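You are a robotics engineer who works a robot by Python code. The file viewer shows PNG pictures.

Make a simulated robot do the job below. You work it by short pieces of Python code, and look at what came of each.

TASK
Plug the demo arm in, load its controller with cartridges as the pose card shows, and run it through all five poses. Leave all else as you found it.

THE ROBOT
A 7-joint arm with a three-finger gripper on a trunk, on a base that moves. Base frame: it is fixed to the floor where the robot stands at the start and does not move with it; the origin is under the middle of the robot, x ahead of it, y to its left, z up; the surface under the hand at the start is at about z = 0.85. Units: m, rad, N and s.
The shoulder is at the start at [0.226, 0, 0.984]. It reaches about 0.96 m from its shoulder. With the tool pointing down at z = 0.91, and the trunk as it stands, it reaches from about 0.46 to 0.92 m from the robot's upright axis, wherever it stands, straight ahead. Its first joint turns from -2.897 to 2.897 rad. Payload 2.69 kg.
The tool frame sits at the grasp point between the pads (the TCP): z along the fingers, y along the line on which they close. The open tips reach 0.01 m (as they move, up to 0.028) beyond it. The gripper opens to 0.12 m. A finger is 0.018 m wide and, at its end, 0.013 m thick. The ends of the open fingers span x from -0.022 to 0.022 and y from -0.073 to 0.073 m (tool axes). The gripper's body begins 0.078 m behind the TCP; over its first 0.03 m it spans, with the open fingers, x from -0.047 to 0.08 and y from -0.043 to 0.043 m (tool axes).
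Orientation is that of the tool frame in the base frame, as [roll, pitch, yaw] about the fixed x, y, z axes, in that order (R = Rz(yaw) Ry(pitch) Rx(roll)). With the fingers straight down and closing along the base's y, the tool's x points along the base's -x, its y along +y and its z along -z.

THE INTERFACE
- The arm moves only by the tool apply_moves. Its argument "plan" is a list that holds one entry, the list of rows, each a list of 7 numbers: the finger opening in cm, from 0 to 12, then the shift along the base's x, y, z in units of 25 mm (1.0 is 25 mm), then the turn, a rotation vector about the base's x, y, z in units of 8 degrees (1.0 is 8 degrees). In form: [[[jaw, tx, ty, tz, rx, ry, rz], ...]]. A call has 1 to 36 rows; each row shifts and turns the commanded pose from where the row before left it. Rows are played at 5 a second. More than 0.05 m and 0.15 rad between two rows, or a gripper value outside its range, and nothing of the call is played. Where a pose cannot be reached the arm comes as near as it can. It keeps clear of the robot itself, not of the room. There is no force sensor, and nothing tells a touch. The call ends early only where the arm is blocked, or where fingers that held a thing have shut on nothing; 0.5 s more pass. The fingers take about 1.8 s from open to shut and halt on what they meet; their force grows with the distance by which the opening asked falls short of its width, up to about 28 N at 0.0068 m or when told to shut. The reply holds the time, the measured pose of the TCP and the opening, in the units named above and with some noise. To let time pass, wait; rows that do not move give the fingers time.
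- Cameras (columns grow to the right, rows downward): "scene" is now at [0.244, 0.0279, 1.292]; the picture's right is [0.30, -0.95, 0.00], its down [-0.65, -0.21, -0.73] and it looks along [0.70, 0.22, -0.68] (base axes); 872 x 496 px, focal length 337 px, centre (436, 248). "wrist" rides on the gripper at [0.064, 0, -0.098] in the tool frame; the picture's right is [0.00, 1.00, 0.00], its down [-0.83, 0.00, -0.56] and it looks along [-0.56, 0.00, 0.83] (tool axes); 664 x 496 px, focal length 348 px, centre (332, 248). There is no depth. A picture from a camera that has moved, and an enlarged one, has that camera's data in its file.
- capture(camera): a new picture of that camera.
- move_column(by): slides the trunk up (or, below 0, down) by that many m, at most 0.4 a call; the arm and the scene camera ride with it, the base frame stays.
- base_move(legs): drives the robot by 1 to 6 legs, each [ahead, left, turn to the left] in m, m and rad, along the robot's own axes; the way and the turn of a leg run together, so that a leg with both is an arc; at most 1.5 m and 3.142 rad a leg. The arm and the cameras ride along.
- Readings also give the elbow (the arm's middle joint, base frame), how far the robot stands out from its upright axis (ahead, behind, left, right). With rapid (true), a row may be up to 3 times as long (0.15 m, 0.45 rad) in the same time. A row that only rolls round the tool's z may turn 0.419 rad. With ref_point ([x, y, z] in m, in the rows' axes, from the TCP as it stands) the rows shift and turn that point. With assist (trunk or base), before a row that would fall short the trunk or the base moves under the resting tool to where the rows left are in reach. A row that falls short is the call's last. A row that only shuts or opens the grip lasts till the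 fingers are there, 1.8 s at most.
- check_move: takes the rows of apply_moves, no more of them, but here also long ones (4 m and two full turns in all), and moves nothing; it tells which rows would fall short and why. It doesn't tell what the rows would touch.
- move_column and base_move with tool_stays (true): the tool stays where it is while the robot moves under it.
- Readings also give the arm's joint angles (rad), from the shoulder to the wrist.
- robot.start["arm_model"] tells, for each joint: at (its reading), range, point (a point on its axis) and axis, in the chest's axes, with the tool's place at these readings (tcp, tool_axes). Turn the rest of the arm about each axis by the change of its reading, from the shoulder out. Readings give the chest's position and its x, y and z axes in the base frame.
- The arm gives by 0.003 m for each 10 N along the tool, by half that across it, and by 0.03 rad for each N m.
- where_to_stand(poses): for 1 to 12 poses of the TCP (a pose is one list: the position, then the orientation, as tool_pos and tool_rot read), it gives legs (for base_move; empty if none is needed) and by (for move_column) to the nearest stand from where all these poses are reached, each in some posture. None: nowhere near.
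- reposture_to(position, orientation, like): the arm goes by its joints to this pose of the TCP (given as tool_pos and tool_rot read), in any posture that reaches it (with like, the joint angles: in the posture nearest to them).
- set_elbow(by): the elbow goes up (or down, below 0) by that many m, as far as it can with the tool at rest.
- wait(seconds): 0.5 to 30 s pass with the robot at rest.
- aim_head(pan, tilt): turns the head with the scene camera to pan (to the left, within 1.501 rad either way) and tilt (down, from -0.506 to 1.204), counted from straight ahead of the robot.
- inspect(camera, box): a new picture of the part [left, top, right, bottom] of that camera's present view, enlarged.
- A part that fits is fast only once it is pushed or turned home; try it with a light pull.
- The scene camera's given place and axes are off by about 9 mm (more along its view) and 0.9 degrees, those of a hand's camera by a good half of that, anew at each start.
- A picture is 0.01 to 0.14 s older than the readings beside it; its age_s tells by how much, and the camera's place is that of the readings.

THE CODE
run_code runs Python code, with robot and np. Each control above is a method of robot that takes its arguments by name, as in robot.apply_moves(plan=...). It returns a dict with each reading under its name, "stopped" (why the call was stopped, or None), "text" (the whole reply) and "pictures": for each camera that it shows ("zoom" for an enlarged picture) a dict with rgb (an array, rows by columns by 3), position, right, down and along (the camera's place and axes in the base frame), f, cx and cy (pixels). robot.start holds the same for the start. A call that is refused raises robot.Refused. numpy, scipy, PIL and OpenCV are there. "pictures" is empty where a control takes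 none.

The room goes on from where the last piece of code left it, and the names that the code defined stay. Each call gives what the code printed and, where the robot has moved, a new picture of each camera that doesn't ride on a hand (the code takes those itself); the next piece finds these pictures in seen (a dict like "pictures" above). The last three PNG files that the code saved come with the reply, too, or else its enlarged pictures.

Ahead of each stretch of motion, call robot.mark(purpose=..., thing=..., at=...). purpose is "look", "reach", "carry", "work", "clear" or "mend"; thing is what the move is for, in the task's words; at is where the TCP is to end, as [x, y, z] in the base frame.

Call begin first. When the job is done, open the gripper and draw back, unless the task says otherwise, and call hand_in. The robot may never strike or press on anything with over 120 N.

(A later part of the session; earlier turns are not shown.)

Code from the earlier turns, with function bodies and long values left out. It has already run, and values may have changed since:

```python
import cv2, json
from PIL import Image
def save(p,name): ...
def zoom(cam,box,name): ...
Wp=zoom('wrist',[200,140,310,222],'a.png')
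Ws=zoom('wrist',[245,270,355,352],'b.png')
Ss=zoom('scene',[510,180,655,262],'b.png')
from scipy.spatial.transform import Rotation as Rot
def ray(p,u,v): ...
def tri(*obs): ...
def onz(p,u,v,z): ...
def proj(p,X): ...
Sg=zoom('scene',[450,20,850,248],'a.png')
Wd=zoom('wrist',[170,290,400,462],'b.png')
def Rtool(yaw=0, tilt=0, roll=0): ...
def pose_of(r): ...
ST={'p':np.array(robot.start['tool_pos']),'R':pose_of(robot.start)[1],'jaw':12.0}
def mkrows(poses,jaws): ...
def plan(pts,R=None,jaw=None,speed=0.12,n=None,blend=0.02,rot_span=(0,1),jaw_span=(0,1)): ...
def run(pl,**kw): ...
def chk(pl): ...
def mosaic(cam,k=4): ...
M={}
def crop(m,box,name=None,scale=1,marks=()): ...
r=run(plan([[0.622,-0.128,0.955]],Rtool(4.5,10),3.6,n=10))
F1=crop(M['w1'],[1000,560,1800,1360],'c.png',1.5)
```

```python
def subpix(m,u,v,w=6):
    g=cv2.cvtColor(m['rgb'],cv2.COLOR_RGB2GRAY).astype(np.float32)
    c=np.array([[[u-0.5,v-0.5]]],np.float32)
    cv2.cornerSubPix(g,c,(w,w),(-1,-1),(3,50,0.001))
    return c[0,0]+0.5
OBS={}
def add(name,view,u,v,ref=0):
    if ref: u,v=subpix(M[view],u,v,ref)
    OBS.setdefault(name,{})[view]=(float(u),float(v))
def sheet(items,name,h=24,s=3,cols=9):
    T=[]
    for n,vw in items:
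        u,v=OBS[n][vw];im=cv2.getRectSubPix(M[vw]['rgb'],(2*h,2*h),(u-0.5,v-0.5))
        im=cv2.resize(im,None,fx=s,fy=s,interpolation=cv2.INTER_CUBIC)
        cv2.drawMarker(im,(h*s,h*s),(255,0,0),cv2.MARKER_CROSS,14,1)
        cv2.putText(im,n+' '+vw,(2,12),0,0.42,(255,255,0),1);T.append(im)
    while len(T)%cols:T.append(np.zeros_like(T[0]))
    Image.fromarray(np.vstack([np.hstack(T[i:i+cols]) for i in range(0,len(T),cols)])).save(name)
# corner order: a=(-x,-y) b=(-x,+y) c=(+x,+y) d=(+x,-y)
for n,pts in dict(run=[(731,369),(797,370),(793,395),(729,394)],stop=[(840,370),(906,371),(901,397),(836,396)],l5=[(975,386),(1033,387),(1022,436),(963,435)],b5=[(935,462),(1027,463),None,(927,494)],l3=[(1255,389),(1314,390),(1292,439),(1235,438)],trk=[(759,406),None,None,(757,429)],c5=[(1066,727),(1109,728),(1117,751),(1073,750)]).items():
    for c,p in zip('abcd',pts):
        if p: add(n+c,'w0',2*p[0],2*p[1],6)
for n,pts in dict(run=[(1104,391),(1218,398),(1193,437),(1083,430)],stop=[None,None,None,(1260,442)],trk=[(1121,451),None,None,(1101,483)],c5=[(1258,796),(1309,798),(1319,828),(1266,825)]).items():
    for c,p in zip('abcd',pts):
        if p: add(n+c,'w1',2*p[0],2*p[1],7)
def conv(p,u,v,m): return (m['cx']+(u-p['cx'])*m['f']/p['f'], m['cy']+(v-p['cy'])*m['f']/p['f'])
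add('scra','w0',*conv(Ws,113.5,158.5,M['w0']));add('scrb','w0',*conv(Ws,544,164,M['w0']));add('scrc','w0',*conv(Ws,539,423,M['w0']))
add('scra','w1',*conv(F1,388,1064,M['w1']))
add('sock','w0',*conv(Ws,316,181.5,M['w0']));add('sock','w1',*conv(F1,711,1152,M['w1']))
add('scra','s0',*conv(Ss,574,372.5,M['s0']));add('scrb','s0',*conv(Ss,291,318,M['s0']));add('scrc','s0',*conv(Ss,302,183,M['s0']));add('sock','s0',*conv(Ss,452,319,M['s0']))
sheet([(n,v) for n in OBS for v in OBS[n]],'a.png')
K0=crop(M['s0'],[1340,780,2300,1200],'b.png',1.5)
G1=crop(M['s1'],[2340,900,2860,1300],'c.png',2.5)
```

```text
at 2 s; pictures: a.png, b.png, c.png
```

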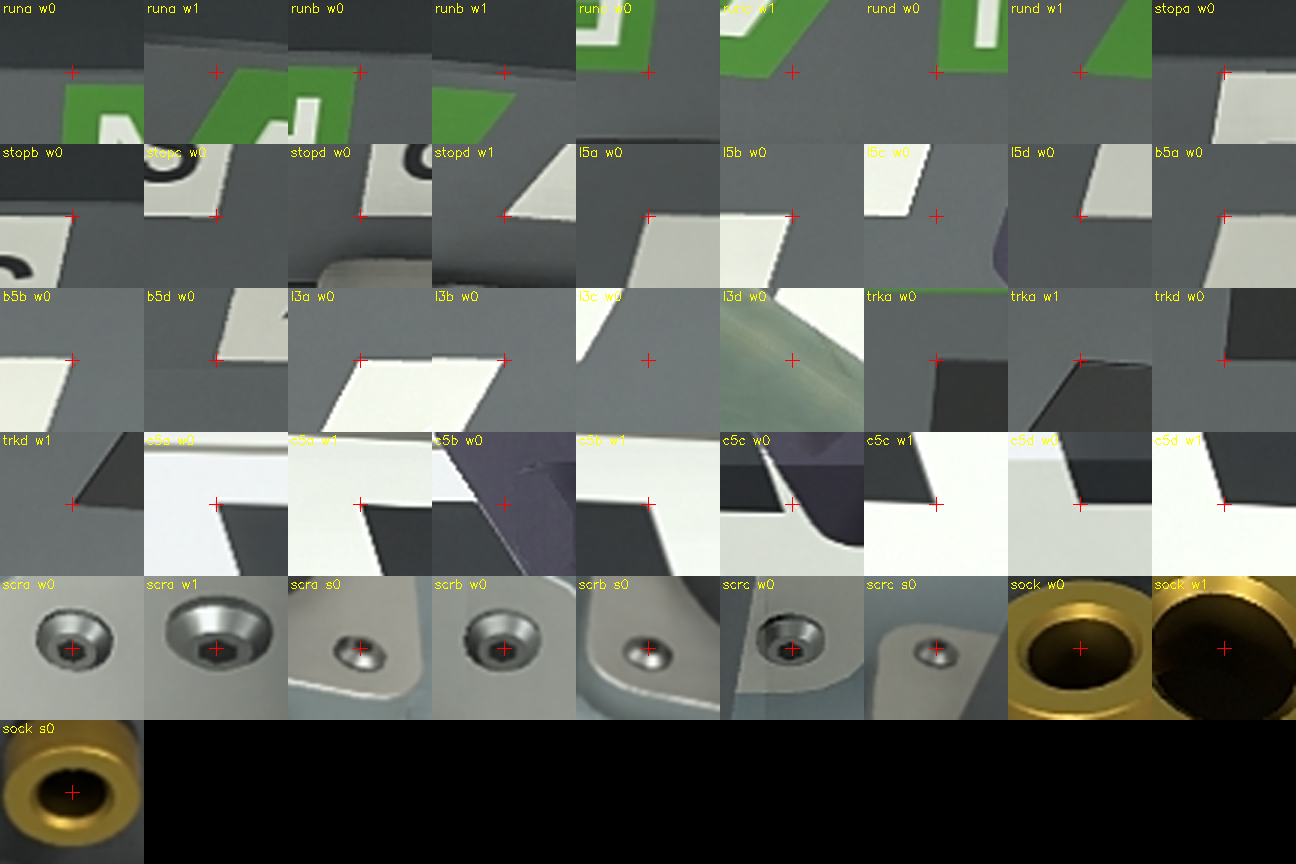

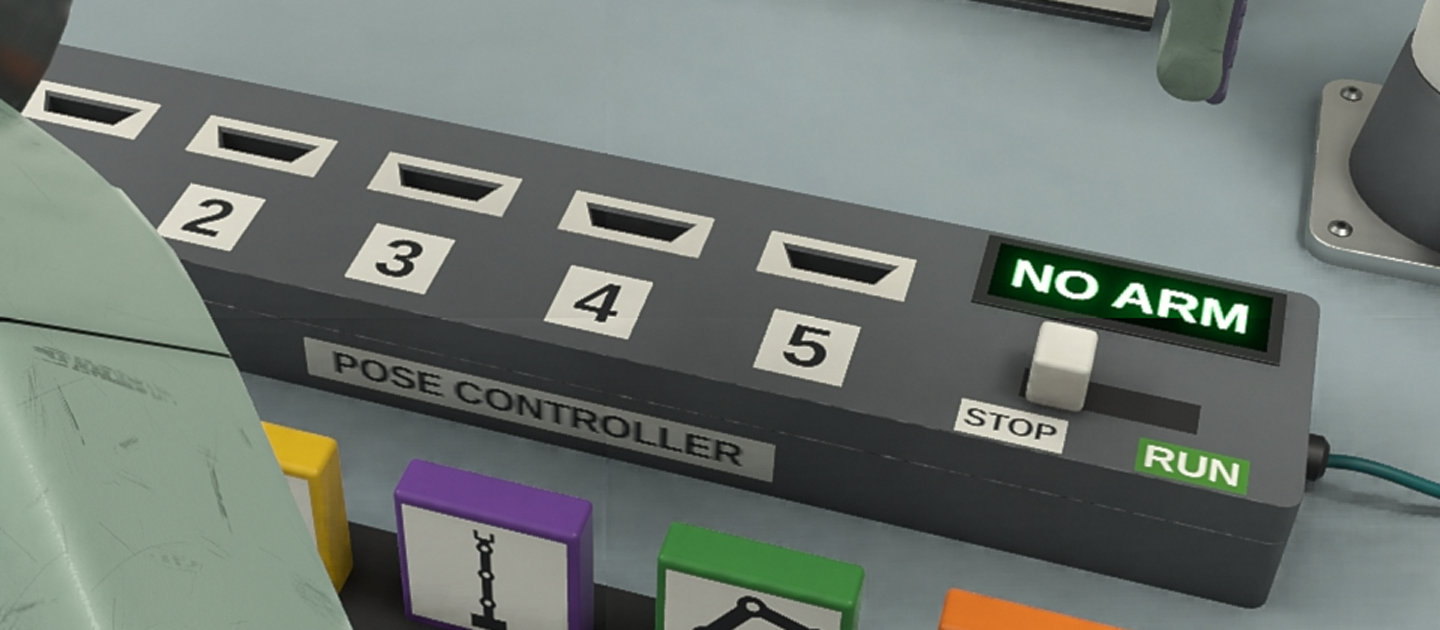

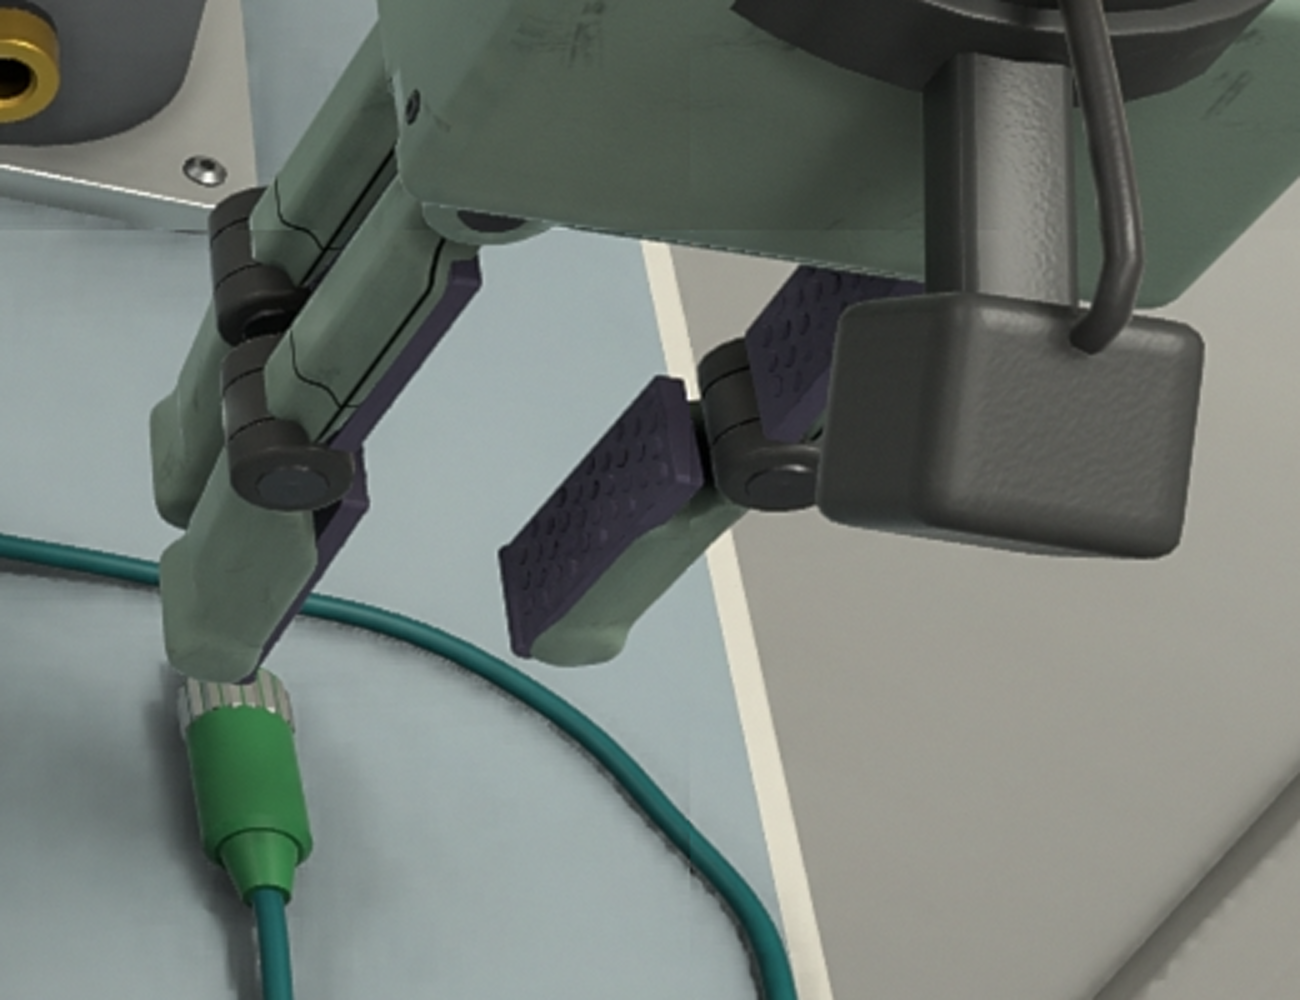

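```python
def nud(n,v,du,dv): u0,v0=OBS[n][v];OBS[n][v]=(u0+du/3,v0+dv/3)
nud('runa','w0',-6,12);nud('runa','w1',21,-4);nud('runb','w0',-3,-5);nud('runb','w1',13,21);nud('runc','w1',-23,6);nud('rund','w0',1,-1);nud('rund','w1',2,0);nud('l5c','w0',-27,-1);nud('c5c','w0',-7,8)
for n in('l3c','l3d','c5b'): OBS.pop(n)
for n in('scra','scrb','scrc'): nud(n,'s0',0,1.5)
for n,pts in dict(run=[(1246,496),(1134,473),(1143,438),(1251,459)],stop=[(1060,453),(952,431),(963,397),(1069,418)],l5=[(842,387),(752,368),(774,309),(861,326)],b5=[(905,301),(756,271),(772,231),(917,258)],l4=[(629,340),(545,322),(572,265),(653,281)],b4=[(698,257),(557,229),(577,190),(715,217)],l3=[(424,294),(344,277),(378,223),(456,238)],b3=[(501,216),(367,189),(390,152),(523,178)],l2=[(230,251),None,(194,183),(267,197)],b2=[(313,177),(185,150),(213,115),(338,140)],b1=[(134,139),None,None,(161,104)],trk=[(1197,434),None,None,(1201,405)]).items():
    for c,p in zip('abcd',pts):
        if p:
            uv=conv(K0,*p,M['s0']); s=subpix(M['s0'],*uv,4)
            add(n+c,'s0',*(s if np.linalg.norm(s-uv)<1.5 else uv))
add('scrd','w1',1244,1441)
add('T1kn','w1',956,1035);add('T1kn','s1',*conv(G1,778,487,M['s1']))
add('F1kn','w1',1916,875);add('F1kn','s1',*conv(G1,292,487,M['s1']))
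add('T0kn','w0',156,1206);add('T0kn','s0',*conv(Sg,540,360,M['s0']));add('F0kn','s0',*conv(Sg,188,324,M['s0']))
sheet([(n,v) for n in ('scrd','T1kn','F1kn','T0kn','F0kn') for v in OBS[n]],'a.png',h=110,s=2,cols=4)
K1=crop(M['s0'],[1660,520,2160,820],'b.png',2.5)
P1=crop(M['w1'],[1160,440,1480,860],'c.png',2.5)
```

```text
at 2 s; pictures: a.png, b.png, c.png
```

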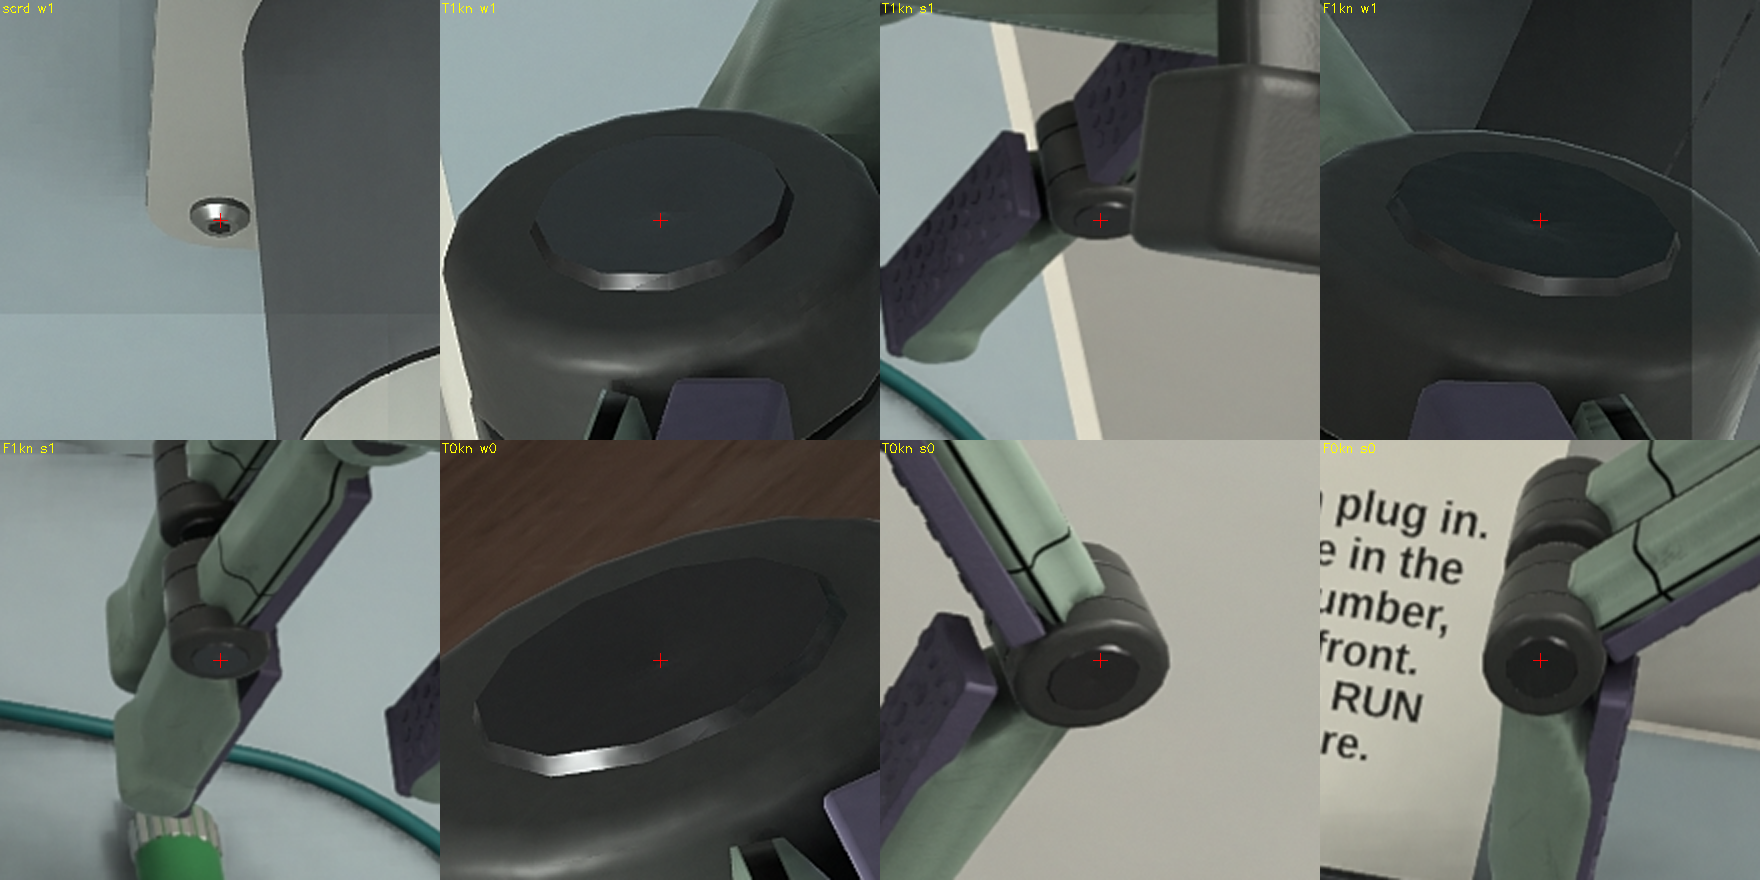

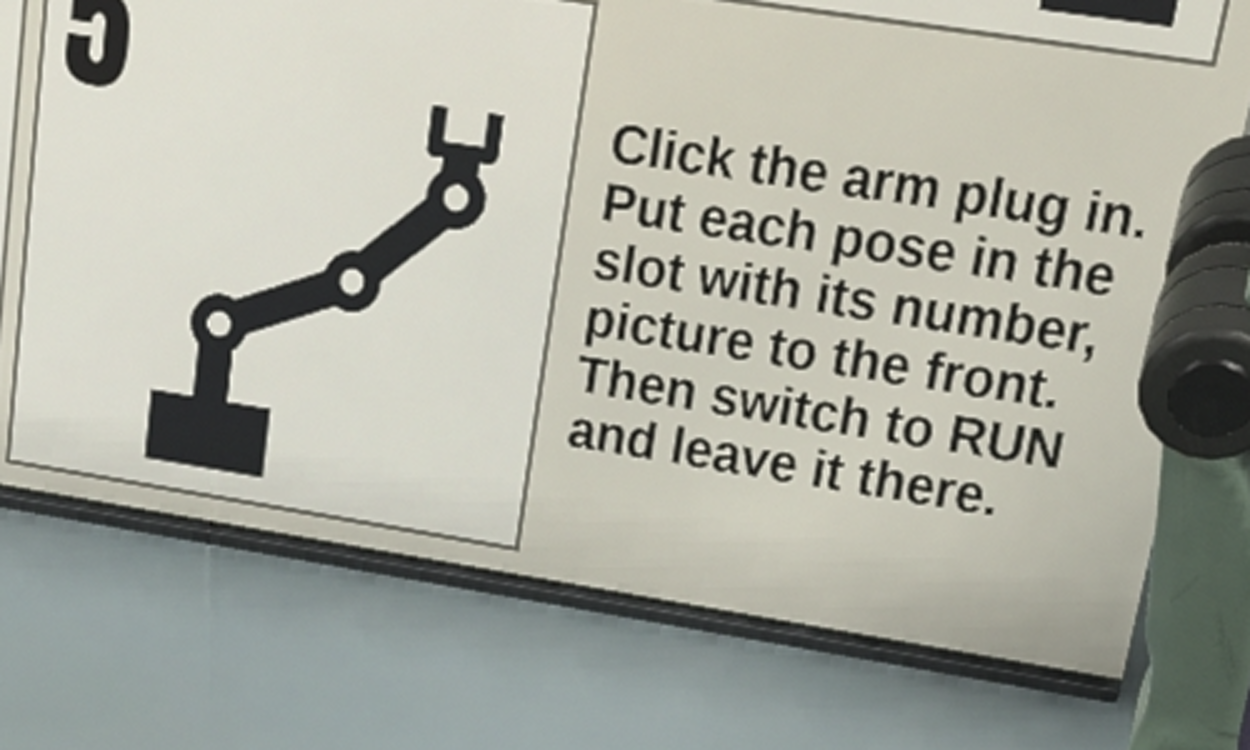

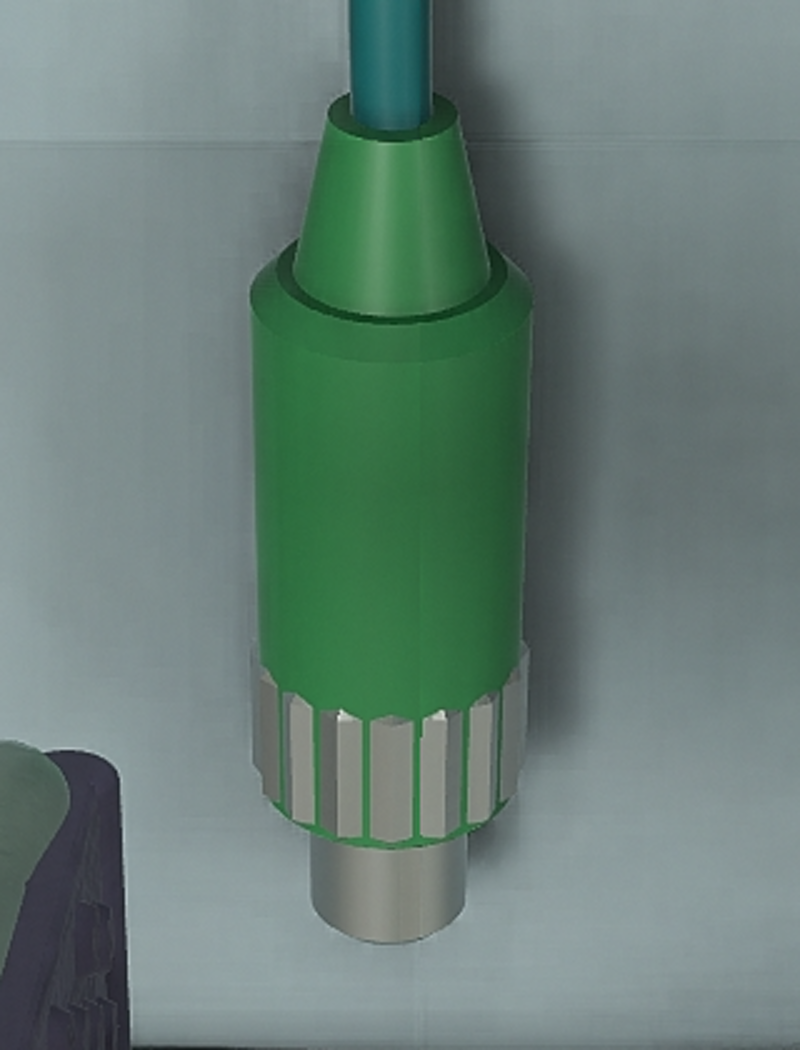

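```python
from scipy.optimize import least_squares
def nud2(n,v,du,dv): u0,v0=OBS[n][v];OBS[n][v]=(u0+du/2,v0+dv/2)
OBS.pop('scrd')
nud2('T1kn','w1',2,-15);nud2('F1kn','w1',-6,-5);nud2('T0kn','w0',-3,-3);nud2('T0kn','s0',-7,18);nud2('F0kn','s0',1,9);nud2('T1kn','s1',2,0)
for c,p in zip('abcd',[(263,477),(145,456),(151,389),(271,409)]):
    if c!='b': add('c5'+c,'s0',*conv(K1,*p,M['s0']))
# plug axis points: tail (end of relief), body rear edge, pin tip
add('ptail','w1',*conv(P1,393,115,M['w1']));add('ptail','w0',*conv(Wp,265,95.5,M['w0']));add('ptail','s1',*conv(G1,268,897,M['s1']))
add('prear','w1',*conv(P1,392,295,M['w1']));add('prear','w0',*conv(Wp,278.5,160,M['w0']))
add('ptip','w1',*conv(P1,388,900,M['w1']));add('ptip','w0',*conv(Wp,326,387,M['w0']))
add('pshould','w1',*conv(P1,389,778,M['w1']));add('pshould','w0',*conv(Wp,316,336,M['w0']))
# pad tip corners (inner face)
add('T1tn','w1',*conv(F1,310,275,M['w1']));add('T1tn','s1',*conv(G1,513,657,M['s1']))
add('T1tf','w1',*conv(F1,320,516,M['w1']));add('T1tf','s1',*conv(G1,498,553,M['s1']))
add('T1bf','w1',*conv(F1,221,954,M['w1']));add('T1bf','s1',*conv(G1,658,375,M['s1']))
add('T1bn','w1',*conv(F1,196,688,M['w1']));add('T1bn','s1',*conv(G1,676,482,M['s1']))
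add('F1tn','w1',*conv(F1,880,90,M['w1']));add('F1tf','w1',*conv(F1,849,355,M['w1']));add('F1bn','w1',*conv(F1,1073,464,M['w1']));add('F1bf','w1',*conv(F1,1016,766,M['w1']))
add('G1tn','w1',*conv(F1,836,454,M['w1']));add('G1tf','w1',*conv(F1,811,674,M['w1']));add('G1bn','w1',*conv(F1,989,903,M['w1']));add('G1bf','w1',*conv(F1,944,1136,M['w1']))
M['w0']['read']=robot.start
CAMP=np.array([0.064,0,-0.098]);a_=np.radians(33.75)
CAMR=np.array([[0,1,0],[-np.cos(a_),0,-np.sin(a_)],[-np.sin(a_),0,np.cos(a_)]]).T
def camRt(m):
    R=np.array([m['right'],m['down'],m['along']]).T;U,_,V=np.linalg.svd(R);return np.array(m['position']),U@V
rv=lambda R:Rot.from_matrix(R).as_rotvec()
ex=lambda v:Rot.from_rotvec(v).as_matrix()
def extra(X,E):
    r=[]
    for n in X:
        if n[:-1] in('run','stop','l5','l4','l3','l2','l1','b5','b4','b3','b2','b1','trk'): r.append((X[n][2]-E[0])/0.0002)
        if n[:3]=='scr': r.append((X[n][2]-E[1])/0.0002)
    for k in '01':
        T,F=X['T'+k+'kn'],X['F'+k+'kn'];r+=[(T[1]+F[1])/0.0006,(T[2]-F[2])/0.0004,(F[0]-T[0]-E[2])/0.0002]
    r.append((X['T0kn'][0]-X['T1kn'][0])/0.0002);r.append((E[2]-0.013)/0.0005)
    for c in('tn','tf','bn','bf'):
        T,F,G=X['T1'+c],X['F1'+c],X['G1'+c]
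        r+=[(T[1]+F[1])/0.0006,(T[2]-F[2])/0.0003,(F[0]-T[0]-E[2])/0.0002,(G[1]-F[1])/0.0003,(G[2]-F[2])/0.0003,(T[0]-G[0]-E[2])/0.0002]
    r+=[(X['T1tn'][0]+X['T1tf'][0])/0.0004,(X['T1bn'][0]+X['T1bf'][0])/0.0004]
    for a,b in(('tn','tf'),('bn','bf')): r+=[(X['T1'+a][i]-X['T1'+b][i])/0.0003 for i in(1,2)]
    return r
def BA(verbose=True):
    wv=sorted({v for o in OBS.values() for v in o if v[0]=='w'});names=list(OBS)
    T0={}
    for v in wv:
        p,R=camRt(M[v]);Rt=R@CAMR.T;T0[v]=(p-Rt@CAMP,Rt)
    X0=[]
    for n in names:
        o=OBS[n]
        if n in SOL.get('X',{}): x=SOL['X'][n]
        elif n[0].isupper(): x=np.array([0.01,0.02*(-1 if n[0]=='T' else 1),0])
        elif len(o)>1 and len({('s' if v[0]=='s' else v) for v in o})>1: x=tri(*[(M[v],*o[v]) for v in o])[0]
        else: v=list(o)[0];x=onz(M[v],*o[v],0.89)
        X0.append(x)
    nv=len(wv);o1=21;o2=o1+6*nv
    x0=np.r_[np.zeros(18),0.89,0.865,0.013,np.zeros(6*nv),np.ravel(X0)]
    def unpack(x):
        T={v:(T0[v][0]+x[o1+6*i:o1+6*i+3],ex(x[o1+6*i+3:o1+6*i+6])@T0[v][1]) for i,v in enumerate(wv)}
        cp,cR=CAMP+x[:3],CAMR@ex(x[3:6]);C={v:(T[v][0]+T[v][1]@cp,T[v][1]@cR) for v in wv}
        dR=ex(x[9:12])
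        for v in SV: C[v]=(SV[v][0]+SV[v][1]@x[6:9],SV[v][1]@dR)
        return T,C,dict(zip(names,x[o2:].reshape(-1,3))),(cp,cR)
    SV={v:camRt(M[M[v].get('same',v)]) for v in M if v[0]=='s'}
    RD={v:pose_of(M[v]['read']) for v in wv}
    def res(x,rep=False):
        T,C,X,_=unpack(x);r=[];bad=[]
        for n in names:
            for v,(u,w) in OBS[n].items():
                P=X[n]
                if n[0].isupper(): t=T['w'+v[1:]];P=t[0]+t[1]@P
                d=C[v][1].T@(P-C[v][0]);m=M[v];s=2.5 if n[0].isupper() or n[0]=='p' else 0.8
                e=[(m['cx']+m['f']*d[0]/d[2]-u)/s,(m['cy']+m['f']*d[1]/d[2]-w)/s];r+=e
                if rep and np.hypot(*e)>1.8: bad.append((n,v,np.round(np.array(e)*s,1)))
        if rep: print('rms',np.sqrt(np.mean(np.square(r))),bad)
        r+=list(x[:3]/0.004)+list(x[3:6]/0.008)+list(x[6:9]/0.008)+list(x[9:12]/0.013)+list(x[12:15]/0.001)+list(x[15:18]/0.003)
        for i,v in enumerate(wv):
            r+=list(x[o1+6*i:o1+6*i+3]/0.0005)+list(x[o1+6*i+3:o1+6*i+6]/0.002)
            r+=list((T[v][0]-RD[v][0])/0.0005)+list(rv(T[v][1]@RD[v][1].T)/0.002)
            if M[v].get('free',True): r+=list((T[v][0]-M[v]['cmd'][0]-x[12:15])/0.0005)+list((rv(T[v][1]@M[v]['cmd'][1].T)-x[15:18])/0.002)
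        return np.array(r+extra(X,x[18:21]))
    s=least_squares(res,x0,x_scale=0.001,loss='soft_l1',f_scale=2.0,max_nfev=60);x=s.x
    res(x,True);T,C,X,mount=unpack(x)
    sd=np.sqrt(np.diag(np.linalg.pinv(s.jac.T@s.jac)))
    SOL.update(T=T,C=C,X=X,mount=mount,x=x,sd=dict(zip(names,sd[o2:].reshape(-1,3))))
    print('wrist',x[:3]*1e3,np.degrees(x[3:6]),'sd',sd[:3]*1e3,np.degrees(sd[3:6]));print('scene',x[6:9]*1e3,np.degrees(x[9:12]));print('cmd off',x[12:15]*1e3,np.degrees(x[15:18]),'E',x[18:21])
SOL={};M['s1']['same']='s0'
import time;t=time.time();BA();print(time.time()-t)
for n in SOL['X']: print(n,SOL['X'][n],(SOL['sd'][n]*1e3).round(1))
```

```text
rms 0.40526452292026344 [('runb', 's0', array([-0.1, -1.9])), ('runc', 's0', array([-1.6, -0.4])), ('rund', 's0', array([-0.5,  1.7])), ('stopd', 's0', array([-0.3,  2.2])), ('sock', 's0', array([-0.4,  1.9]))]
wrist [ 1.493  -5.6915 -0.2152] [-0.5158 -0.0119 -0.6481] sd [0.8743 0.3414 2.9819] [0.2027 0.1456 0.1382]
scene [ -9.3379  -0.3262 -10.8456] [-0.1339 -0.0652 -0.2509]
cmd off [ 0.3669  0.7416 -0.2874] [-0.0027  0.0662  0.0619] E [0.8939 0.8598 0.0128]
9.08428168296814
runa [ 0.6357 -0.0191  0.8938] [1.1 0.5 3. ]
runb [0.6356 0.0107 0.8939] [1.1 0.6 3. ]
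runc [0.6484 0.0107 0.894 ] [1.1 0.6 2.9]
rund [ 0.6485 -0.019   0.894 ] [1.1 0.5 2.9]
stopa [0.6355 0.0307 0.8939] [1.1 0.6 3. ]
stopb [0.6354 0.0605 0.8939] [1.2 0.7 3. ]
stopc [0.6484 0.0605 0.8939] [1.2 0.7 3. ]
stopd [0.6486 0.0306 0.894 ] [1.1 0.7 2.9]
l5a [0.6425 0.0942 0.8939] [1.2 0.8 3. ]
l5b [0.6425 0.1202 0.8939] [1.3 0.9 3. ]
l5c [0.6683 0.1203 0.8939] [1.3 0.9 3. ]
l5d [0.6683 0.0942 0.8939] [1.3 0.9 3. ]
b5a [0.6834 0.0845 0.8939] [1.3 0.8 3. ]
b5b [0.6834 0.1299 0.8939] [1.4 1.  3. ]
b5d [0.7028 0.0845 0.8939] [1.3 0.9 2.9]
l3a [0.6423 0.2215 0.8939] [1.5 1.3 3. ]
l3b [0.6423 0.2474 0.8939] [1.5 1.4 3. ]
trka [ 0.6544 -0.0042  0.8938] [1.1 0.6 2.9]
trkd [ 0.6664 -0.0042  0.8938] [1.1 0.6 2.9]
c5a [0.9169 0.2389 0.8685] [2.1 1.9 2.9]
c5c [0.9226 0.2692 0.8842] [2.2 2.1 2.8]
c5d [0.9225 0.2389 0.8843] [2.1 1.9 2.8]
scra [ 0.8036 -0.133   0.8599] [1.6 0.8 3. ]
scrb [ 0.8034 -0.0435  0.8598] [1.6 0.9 3. ]
scrc [ 0.8828 -0.0434  0.8598] [2.  1.1 3. ]
sock [ 0.789  -0.0883  0.8816] [1.4 0.7 2.9]
b5c [0.7029 0.1298 0.8939] [1.6 1.1 3. ]
l4a [0.6423 0.1579 0.8939] [1.4 1.1 3. ]
l4b [0.6425 0.1839 0.8939] [1.5 1.2 3. ]
l4c [0.6685 0.1837 0.8939] [1.6 1.2 3. ]
l4d [0.6683 0.1578 0.8939] [1.5 1.1 3. ]
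b4a [0.6833 0.1482 0.8939] [1.5 1.1 3. ]
b4b [0.6833 0.1934 0.8939] [1.6 1.3 3. ]
b4c [0.7029 0.1935 0.8939] [1.7 1.3 3. ]
b4d [0.7027 0.1482 0.8939] [1.6 1.1 3. ]
l3c [0.6685 0.2474 0.8939] [1.7 1.4 3. ]
l3d [0.6694 0.2216 0.8939] [1.6 1.3 3. ]
b3a [0.6831 0.2117 0.8939] [1.7 1.3 3. ]
b3b [0.6833 0.2572 0.8939] [1.8 1.5 3. ]
b3c [0.7028 0.2571 0.8939] [1.8 1.5 3. ]
b3d [0.7029 0.2117 0.8939] [1.7 1.4 3. ]
l2a [0.6422 0.2851 0.8939] [1.7 1.6 3. ]
l2c [0.6688 0.3102 0.8939] [1.9 1.7 3. ]
l2d [0.6696 0.2853 0.8939] [1.8 1.6 3. ]
b2a [0.6831 0.2754 0.8939] [1.8 1.6 3. ]
b2b [0.6833 0.3207 0.8939] [1.9 1.8 3. ]
b2c [0.7028 0.3206 0.8939] [2.  1.8 3. ]
b2d [0.7026 0.2753 0.8939] [1.9 1.6 3. ]
b1a [0.683  0.3389 0.8939] [2.  1.9 3. ]
b1d [0.7026 0.3389 0.8939] [2.  1.9 3. ]
T1kn [ 0.01   -0.0309 -0.0216] [0.8 0.3 3. ]
F1kn [ 0.0228  0.0309 -0.0215] [0.8 0.4 3. ]
T0kn [ 0.01   -0.0726 -0.0397] [0.8 0.6 2.9]
F0kn [ 0.0228  0.0728 -0.0397] [0.9 0.6 2.9]
ptail [ 0.6234 -0.1348  0.8586] [1.3 0.5 3.5]
prear [ 0.6341 -0.134   0.858 ] [1.5 0.5 3.8]
ptip [ 0.6752 -0.1308  0.8585] [1.8 0.6 3.7]
pshould [ 0.6655 -0.1315  0.8589] [1.7 0.6 3.7]
T1tn [ 0.0091 -0.0178  0.0274] [0.3 0.3 3.2]
T1tf [-0.0091 -0.0178  0.0274] [0.3 0.3 3.2]
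T1bf [-0.0084 -0.0196 -0.0181] [0.3 0.3 3.1]
T1bn [ 0.0084 -0.0196 -0.0181] [0.3 0.3 3.1]
F1tn [0.0218 0.0177 0.0274] [0.4 0.3 3.2]
F1tf [0.0037 0.0177 0.0273] [0.3 0.4 3.2]
F1bn [ 0.0211  0.0196 -0.0181] [0.4 0.3 3.1]
F1bf [ 0.0044  0.0196 -0.0181] [0.3 0.4 3.1]
G1tn [-0.0037  0.0177  0.0274] [0.3 0.4 3.3]
G1tf [-0.0219  0.0177  0.0273] [0.4 0.4 3.3]
G1bn [-0.0044  0.0196 -0.0181] [0.3 0.4 3.1]
G1bf [-0.0212  0.0195 -0.0181] [0.4 0.4 3.1]
at 2 s; pictures: none, as the robot has not moved
```

```python
def cal(v,p=None):
    q=dict(M[v] if p is None else p);c,R=SOL['C'][v]
    q.update(position=c,right=R[:,0],down=R[:,1],along=R[:,2]);return q
print('disc',tri((cal('w0',Wd),349,238),(cal('s0',Ss),538,65)))
print('disc top',tri((cal('w0',Wd),349,303),(cal('s0',Sg),327,340)))
print('demo finger -y',tri((cal('w0',Wd),113,338),(cal('s0',Sg),441,346)),'+y',tri((cal('w0',Wd),201,335),(cal('s0',Sg),401,342)))
print('demo palm',tri((cal('w0',Wd),78,392),(cal('s0',Sg),461,326)),tri((cal('w0',Wd),203,388),(cal('s0',Sg),401,319)))
# gripper body's near lower edge
def totool(v,P): t=SOL['T'][v];return t[1].T@(P-t[0])
for x in (0.03,0.035,0.04,0.047):
    o,d=ray(cal('w1'),1328,1930);o=totool('w1',o);d=SOL['T']['w1'][1].T@d;a=o+d*(x-o[0])/d[0]
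    o,d=ray(cal('s1',G1),800,258);o=totool('w1',o);d=SOL['T']['w1'][1].T@d;print(a,o+d*(x-o[0])/d[0])
crop(M['s1'],[2100,560,3100,1300],'a.png',1.2)
```

```text
disc (array([ 0.8127, -0.089 ,  0.9638]), [0.0004, 0.0004])
disc top (array([ 0.8263, -0.0859,  0.9824]), [0.0022, 0.0022])
demo finger -y (array([ 0.8359, -0.1691,  0.9889]), [0.0002, 0.0002]) +y (array([ 0.8353, -0.1393,  0.9876]), [0.0005, 0.0005])
demo palm (array([ 0.8388, -0.1764,  1.0065]), [0.0002, 0.0002]) (array([ 0.8376, -0.1339,  1.0055]), [0.0007, 0.0007])
[ 0.03   -0.0055 -0.084 ] [ 0.03    0.0016 -0.0893]
[ 0.035  -0.0055 -0.086 ] [ 0.035   0.005  -0.0949]
[ 0.04   -0.0055 -0.088 ] [ 0.04    0.0084 -0.1005]
[ 0.047  -0.0056 -0.0908] [ 0.047   0.0132 -0.1084]
at 2 s; pictures: a.png
```

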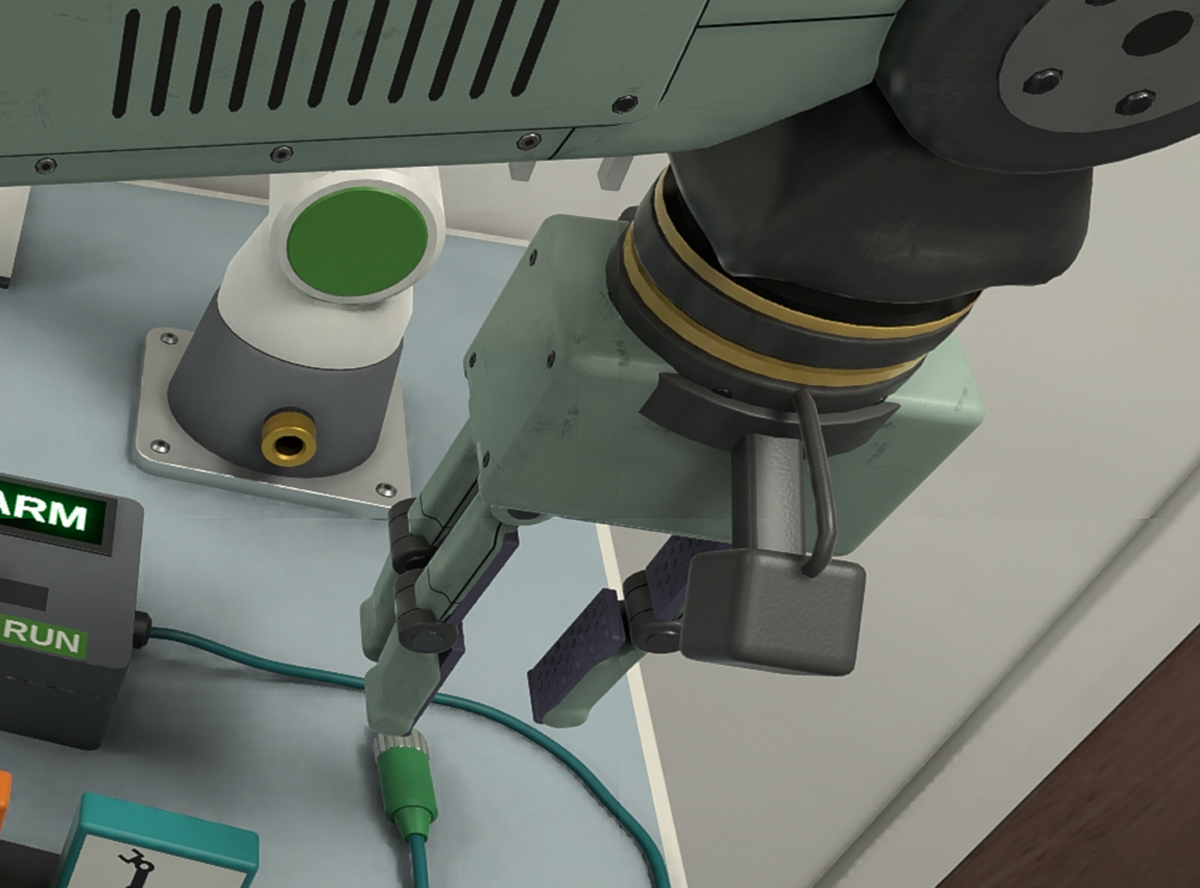

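```python
OFF=lambda:SOL['x'][12:15]
Rg=Rtool(4.4,6)
tip=np.array([0.6412,-0.1335,0.8536]);G=tip-0.0274*Rg[:,2]-OFF()
robot.mark(purpose='reach',thing='arm plug',at=G.tolist())
r=run(plan([G+[0,0,0.012]],Rg,3.6,n=6))
def snap(v,scene=False,free=True,name='a.png'):
    M[v]=mosaic('wrist');M[v]['read']=ST['last'];M[v]['free']=free
    if scene: M['s'+v[1:]]=mosaic('scene')
    crop(M[v],[0,0,2656,1984],name,0.5)
snap('w2')
```

```text
stopped None pos [ 0.6393 -0.1343  0.8932] err mm [1.3225 0.1614 0.0627] rot err deg [0.0784 0.1624 0.1124] gap 0.0356
at 4 s; pictures: scene, a.png
```

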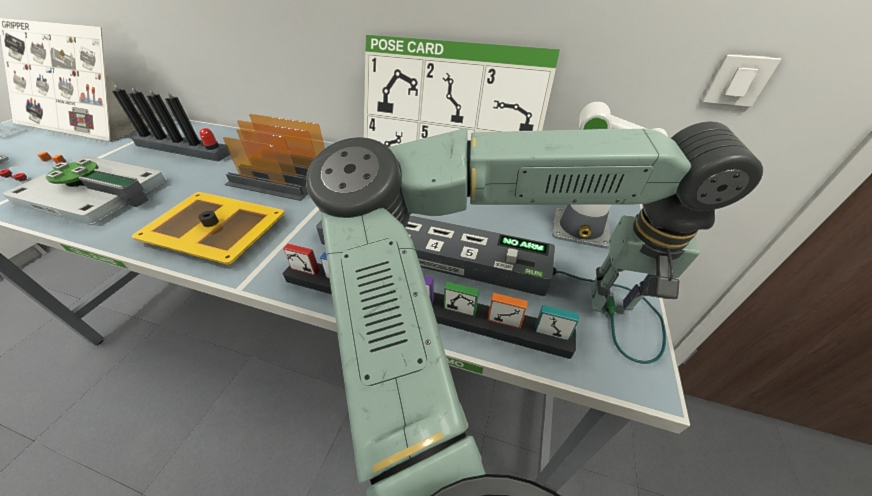

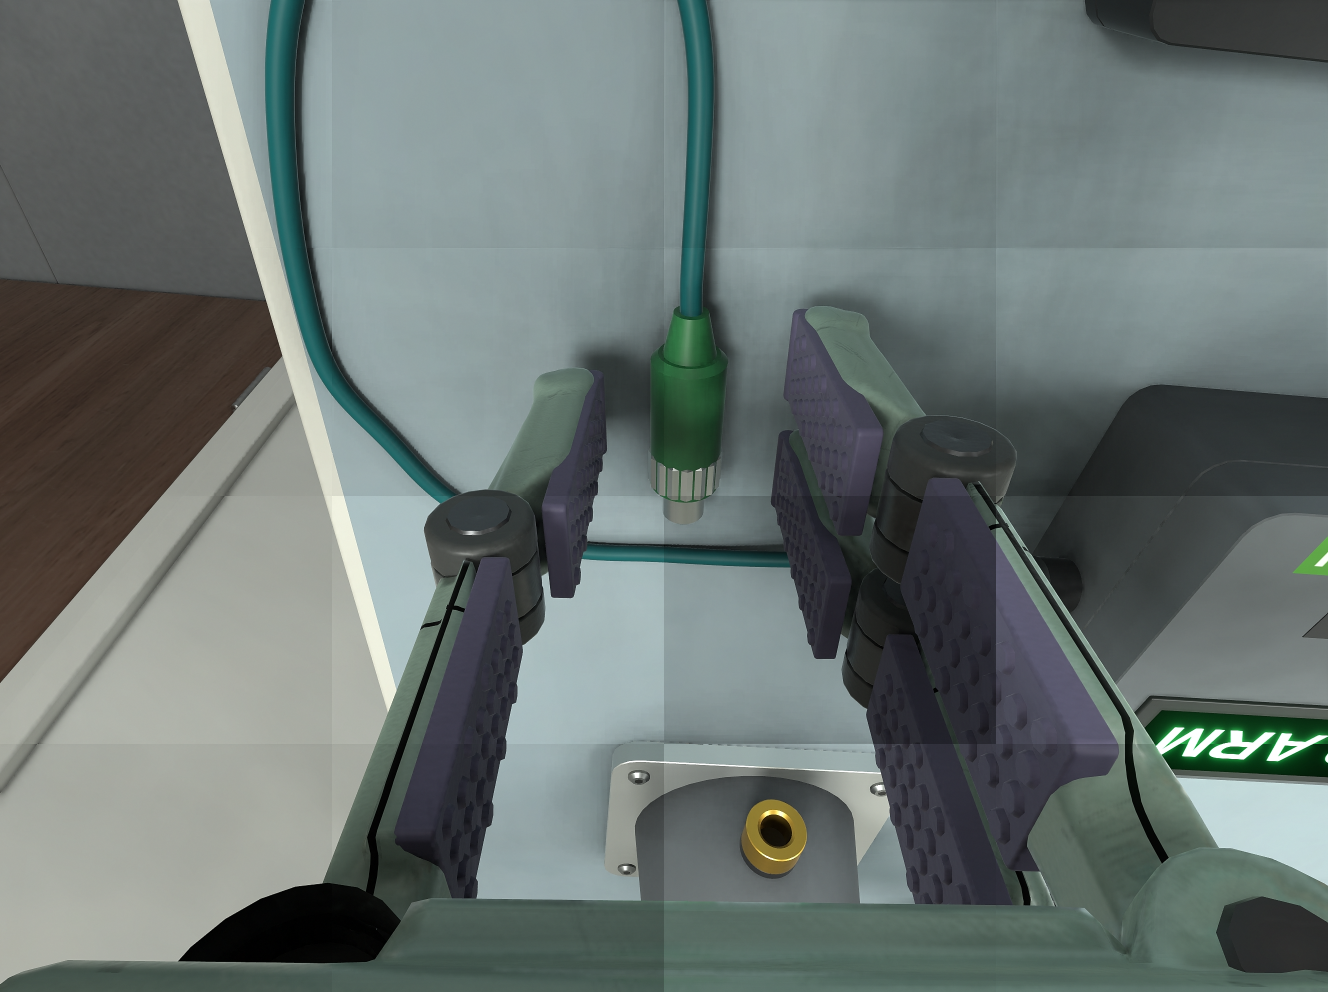

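```python
C3=zoom('scene',[350,40,570,165],'c.png')
P2=crop(M['w2'],[1240,590,1520,1070],'a.png',2.5)
def ellip(m,u,v,rad,show=None):
    # fit ellipse to dark hole's rim / gold edges along rays
    q=crop(m,[u-rad,v-rad,u+rad,v+rad],show,5);return q
Q=[crop(M['w2'],[1460,1580,1640,1760],None,4),crop(M['w1'],[1412,1275,1532,1395],None,6),crop(M['w0'],[1144,1165,1234,1255],None,8)]
Image.fromarray(np.hstack([q['rgb'] for q in Q])).save('b.png')
```

```text
at 4 s; pictures: c.png, a.png
```

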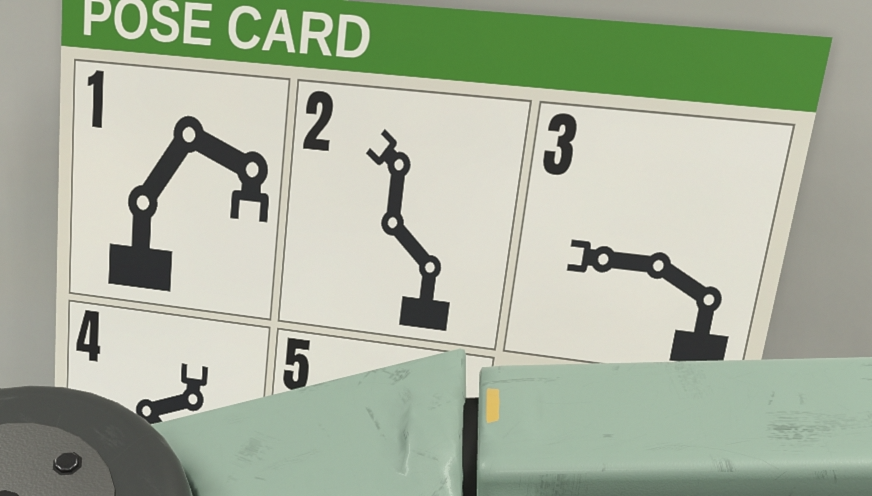

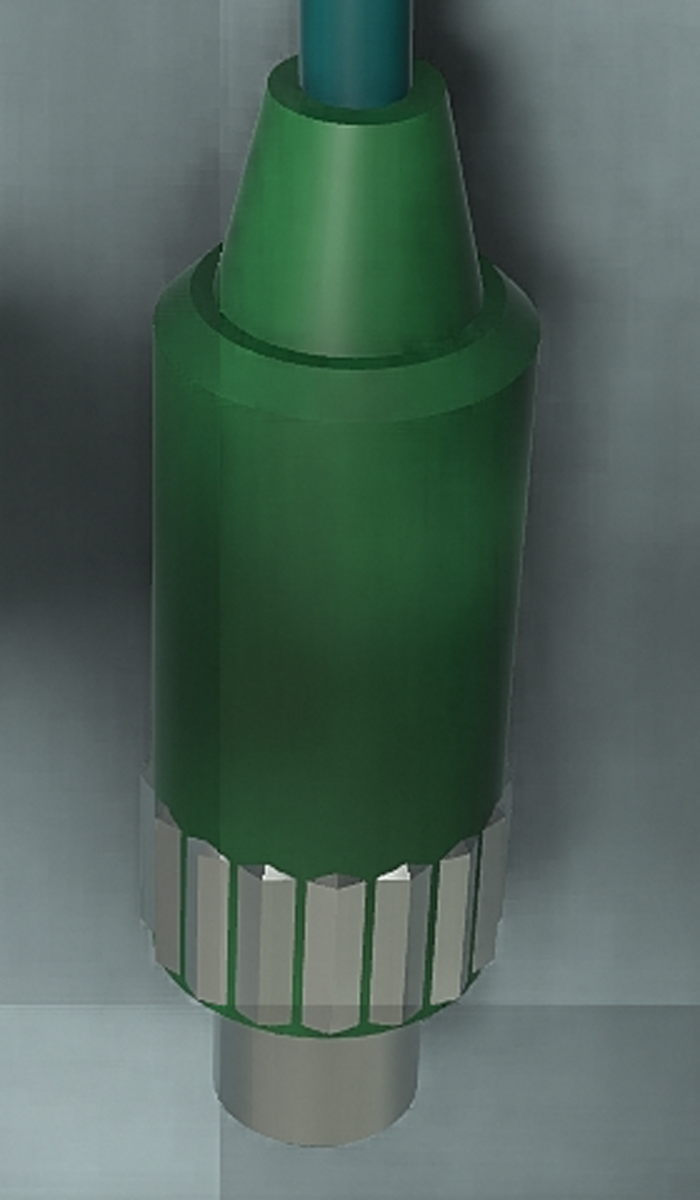

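```python
Q=[crop(M['w2'],[1460,1580,1640,1760],None,3),crop(M['w1'],[1412,1275,1532,1395],None,4.5),crop(M['w0'],[1144,1165,1234,1255],None,6)]
Image.fromarray(np.hstack([q['rgb'] for q in Q])).save('b.png')
add('scra','w2',1276,1559);add('scrb','w2',1761,1584);add('rund','w2',2587,1146);add('trkd','w2',2605,1274,6)
sheet([(n,'w2') for n in('scra','scrb','rund','trkd')],'a.png',h=30,s=4,cols=4)
```

```text
at 4 s; pictures: b.png, a.png
```

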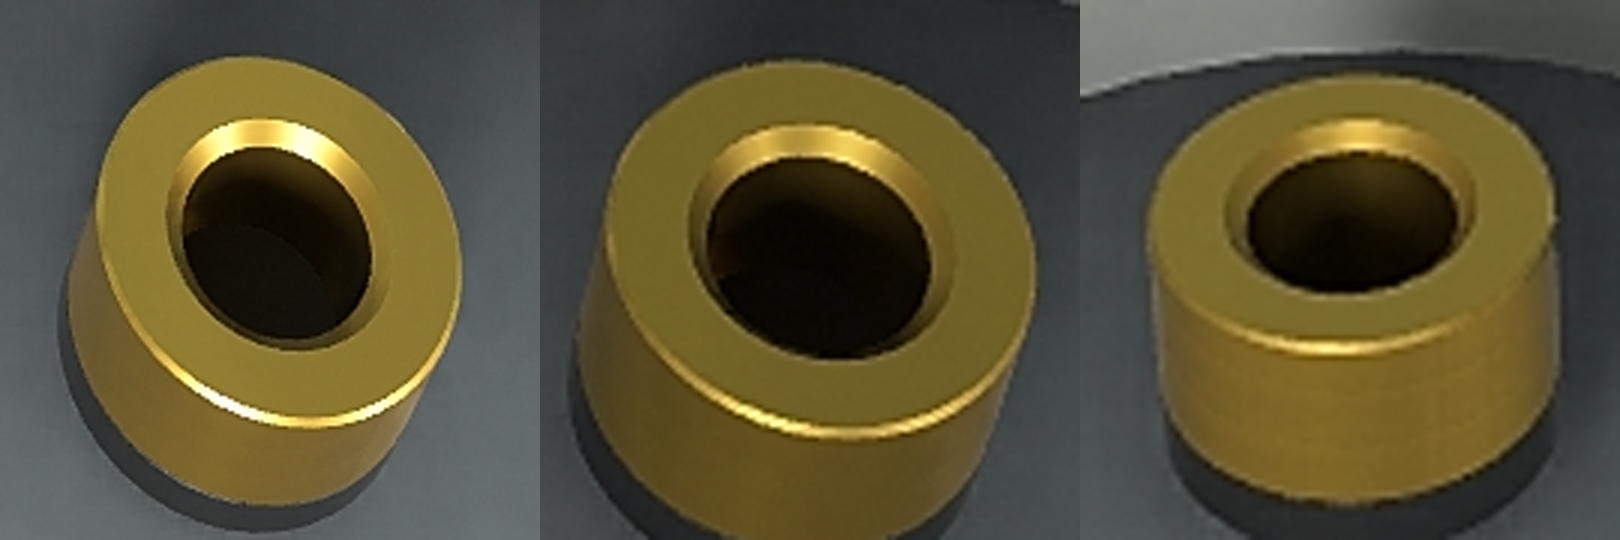

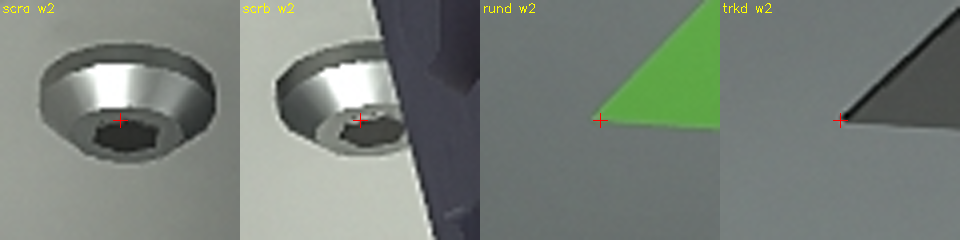

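```python
def nudk(n,v,du,dv,k): u0,v0=OBS[n][v];OBS[n][v]=(u0+du/k,v0+dv/k)
nudk('scra','w2',6,14,4);nudk('scrb','w2',11,10,4);nudk('rund','w2',-7,1,4)
add('sock','w2',*conv(Q[0],277.5,234,M['w2']));add('sock','w1',*conv(Q[1],281,241.5,M['w1']));add('sock','w0',*conv(Q[2],270.5,206.5,M['w0']))
for n,p in dict(ptail=(357,89),prear=(346,327),pshould=(321,935),ptip=(315,1079)).items(): add(n,'w2',*conv(P2,*p,M['w2']))
BA()
for n in('sock','scra','scrb','ptail','prear','pshould','ptip'): print(n,SOL['X'][n],totool('w2',SOL['X'][n]))
print(SOL['X']['T1tn'],SOL['X']['F1tn'])
t=SOL['T']['w2']
for n in('T1tn','T1tf','F1tn','G1tf'): print(n,t[0]+t[1]@SOL['X'][n])
print(t[0]-ST['p'])
```

```text
rms 0.4101452689707794 [('runb', 's0', array([-0.2, -1.9])), ('runc', 's0', array([-1.7, -0.4])), ('rund', 's0', array([-0.6,  1.7])), ('stopd', 's0', array([-0.3,  2.2])), ('sock', 's0', array([-0.4,  2.1]))]
wrist [ 1.9295 -5.6753 -0.2419] [-0.4955 -0.0378 -0.6358] sd [0.7954 0.317  2.7276] [0.1499 0.1331 0.1353]
scene [-10.5816   0.232  -12.299 ] [-0.1363 -0.0249 -0.2565]
cmd off [ 0.5304  0.8081 -0.1608] [0.0342 0.0744 0.1126] E [0.8926 0.8587 0.0129]
sock [ 0.7897 -0.0886  0.8804] [-0.152   0.0321  0.0289]
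scra [ 0.8043 -0.1335  0.8587] [-0.1606 -0.0138  0.0515]
scrb [ 0.8044 -0.0437  0.8586] [-0.1679  0.0756  0.0526]
ptail [ 0.6234 -0.1352  0.8573] [ 0.019  -0.0008  0.0343]
prear [ 0.6341 -0.1344  0.8568] [ 0.0084 -0.0009  0.036 ]
pshould [ 0.6659 -0.132   0.8573] [-0.0233 -0.0011  0.0388]
ptip [ 0.6758 -0.1313  0.8564] [-0.0331 -0.0012  0.0406]
[ 0.0091 -0.0179  0.0283] [0.022  0.0179 0.0283]
T1tn [ 0.634  -0.1515  0.8643]
T1tf [ 0.6521 -0.1501  0.8662]
F1tn [ 0.6184 -0.1169  0.8631]
G1tf [ 0.662  -0.1134  0.8677]
[0.0007 0.0012 0.0003]
at 4 s; pictures: none, as the robot has not moved
```

```python
G=ST['p']+[0,-0.001,-0.0133]
robot.mark(purpose='reach',thing='arm plug',at=G.tolist())
def with_grip(pl,j,k=1):
    poses,jaws=pl;return poses+[poses[-1]]*k,jaws+[j]*k
r=run(with_grip(plan([G],jaw=2.6,n=3),0.0))
snap('w3',free=False)
```

```text
stopped None pos [ 0.6393 -0.1341  0.8798] err mm [ 1.3225  1.3614 -0.0373] rot err deg [0.0305 0.0437 0.1066] gap 0.0159
at 6 s; pictures: scene, a.png
```

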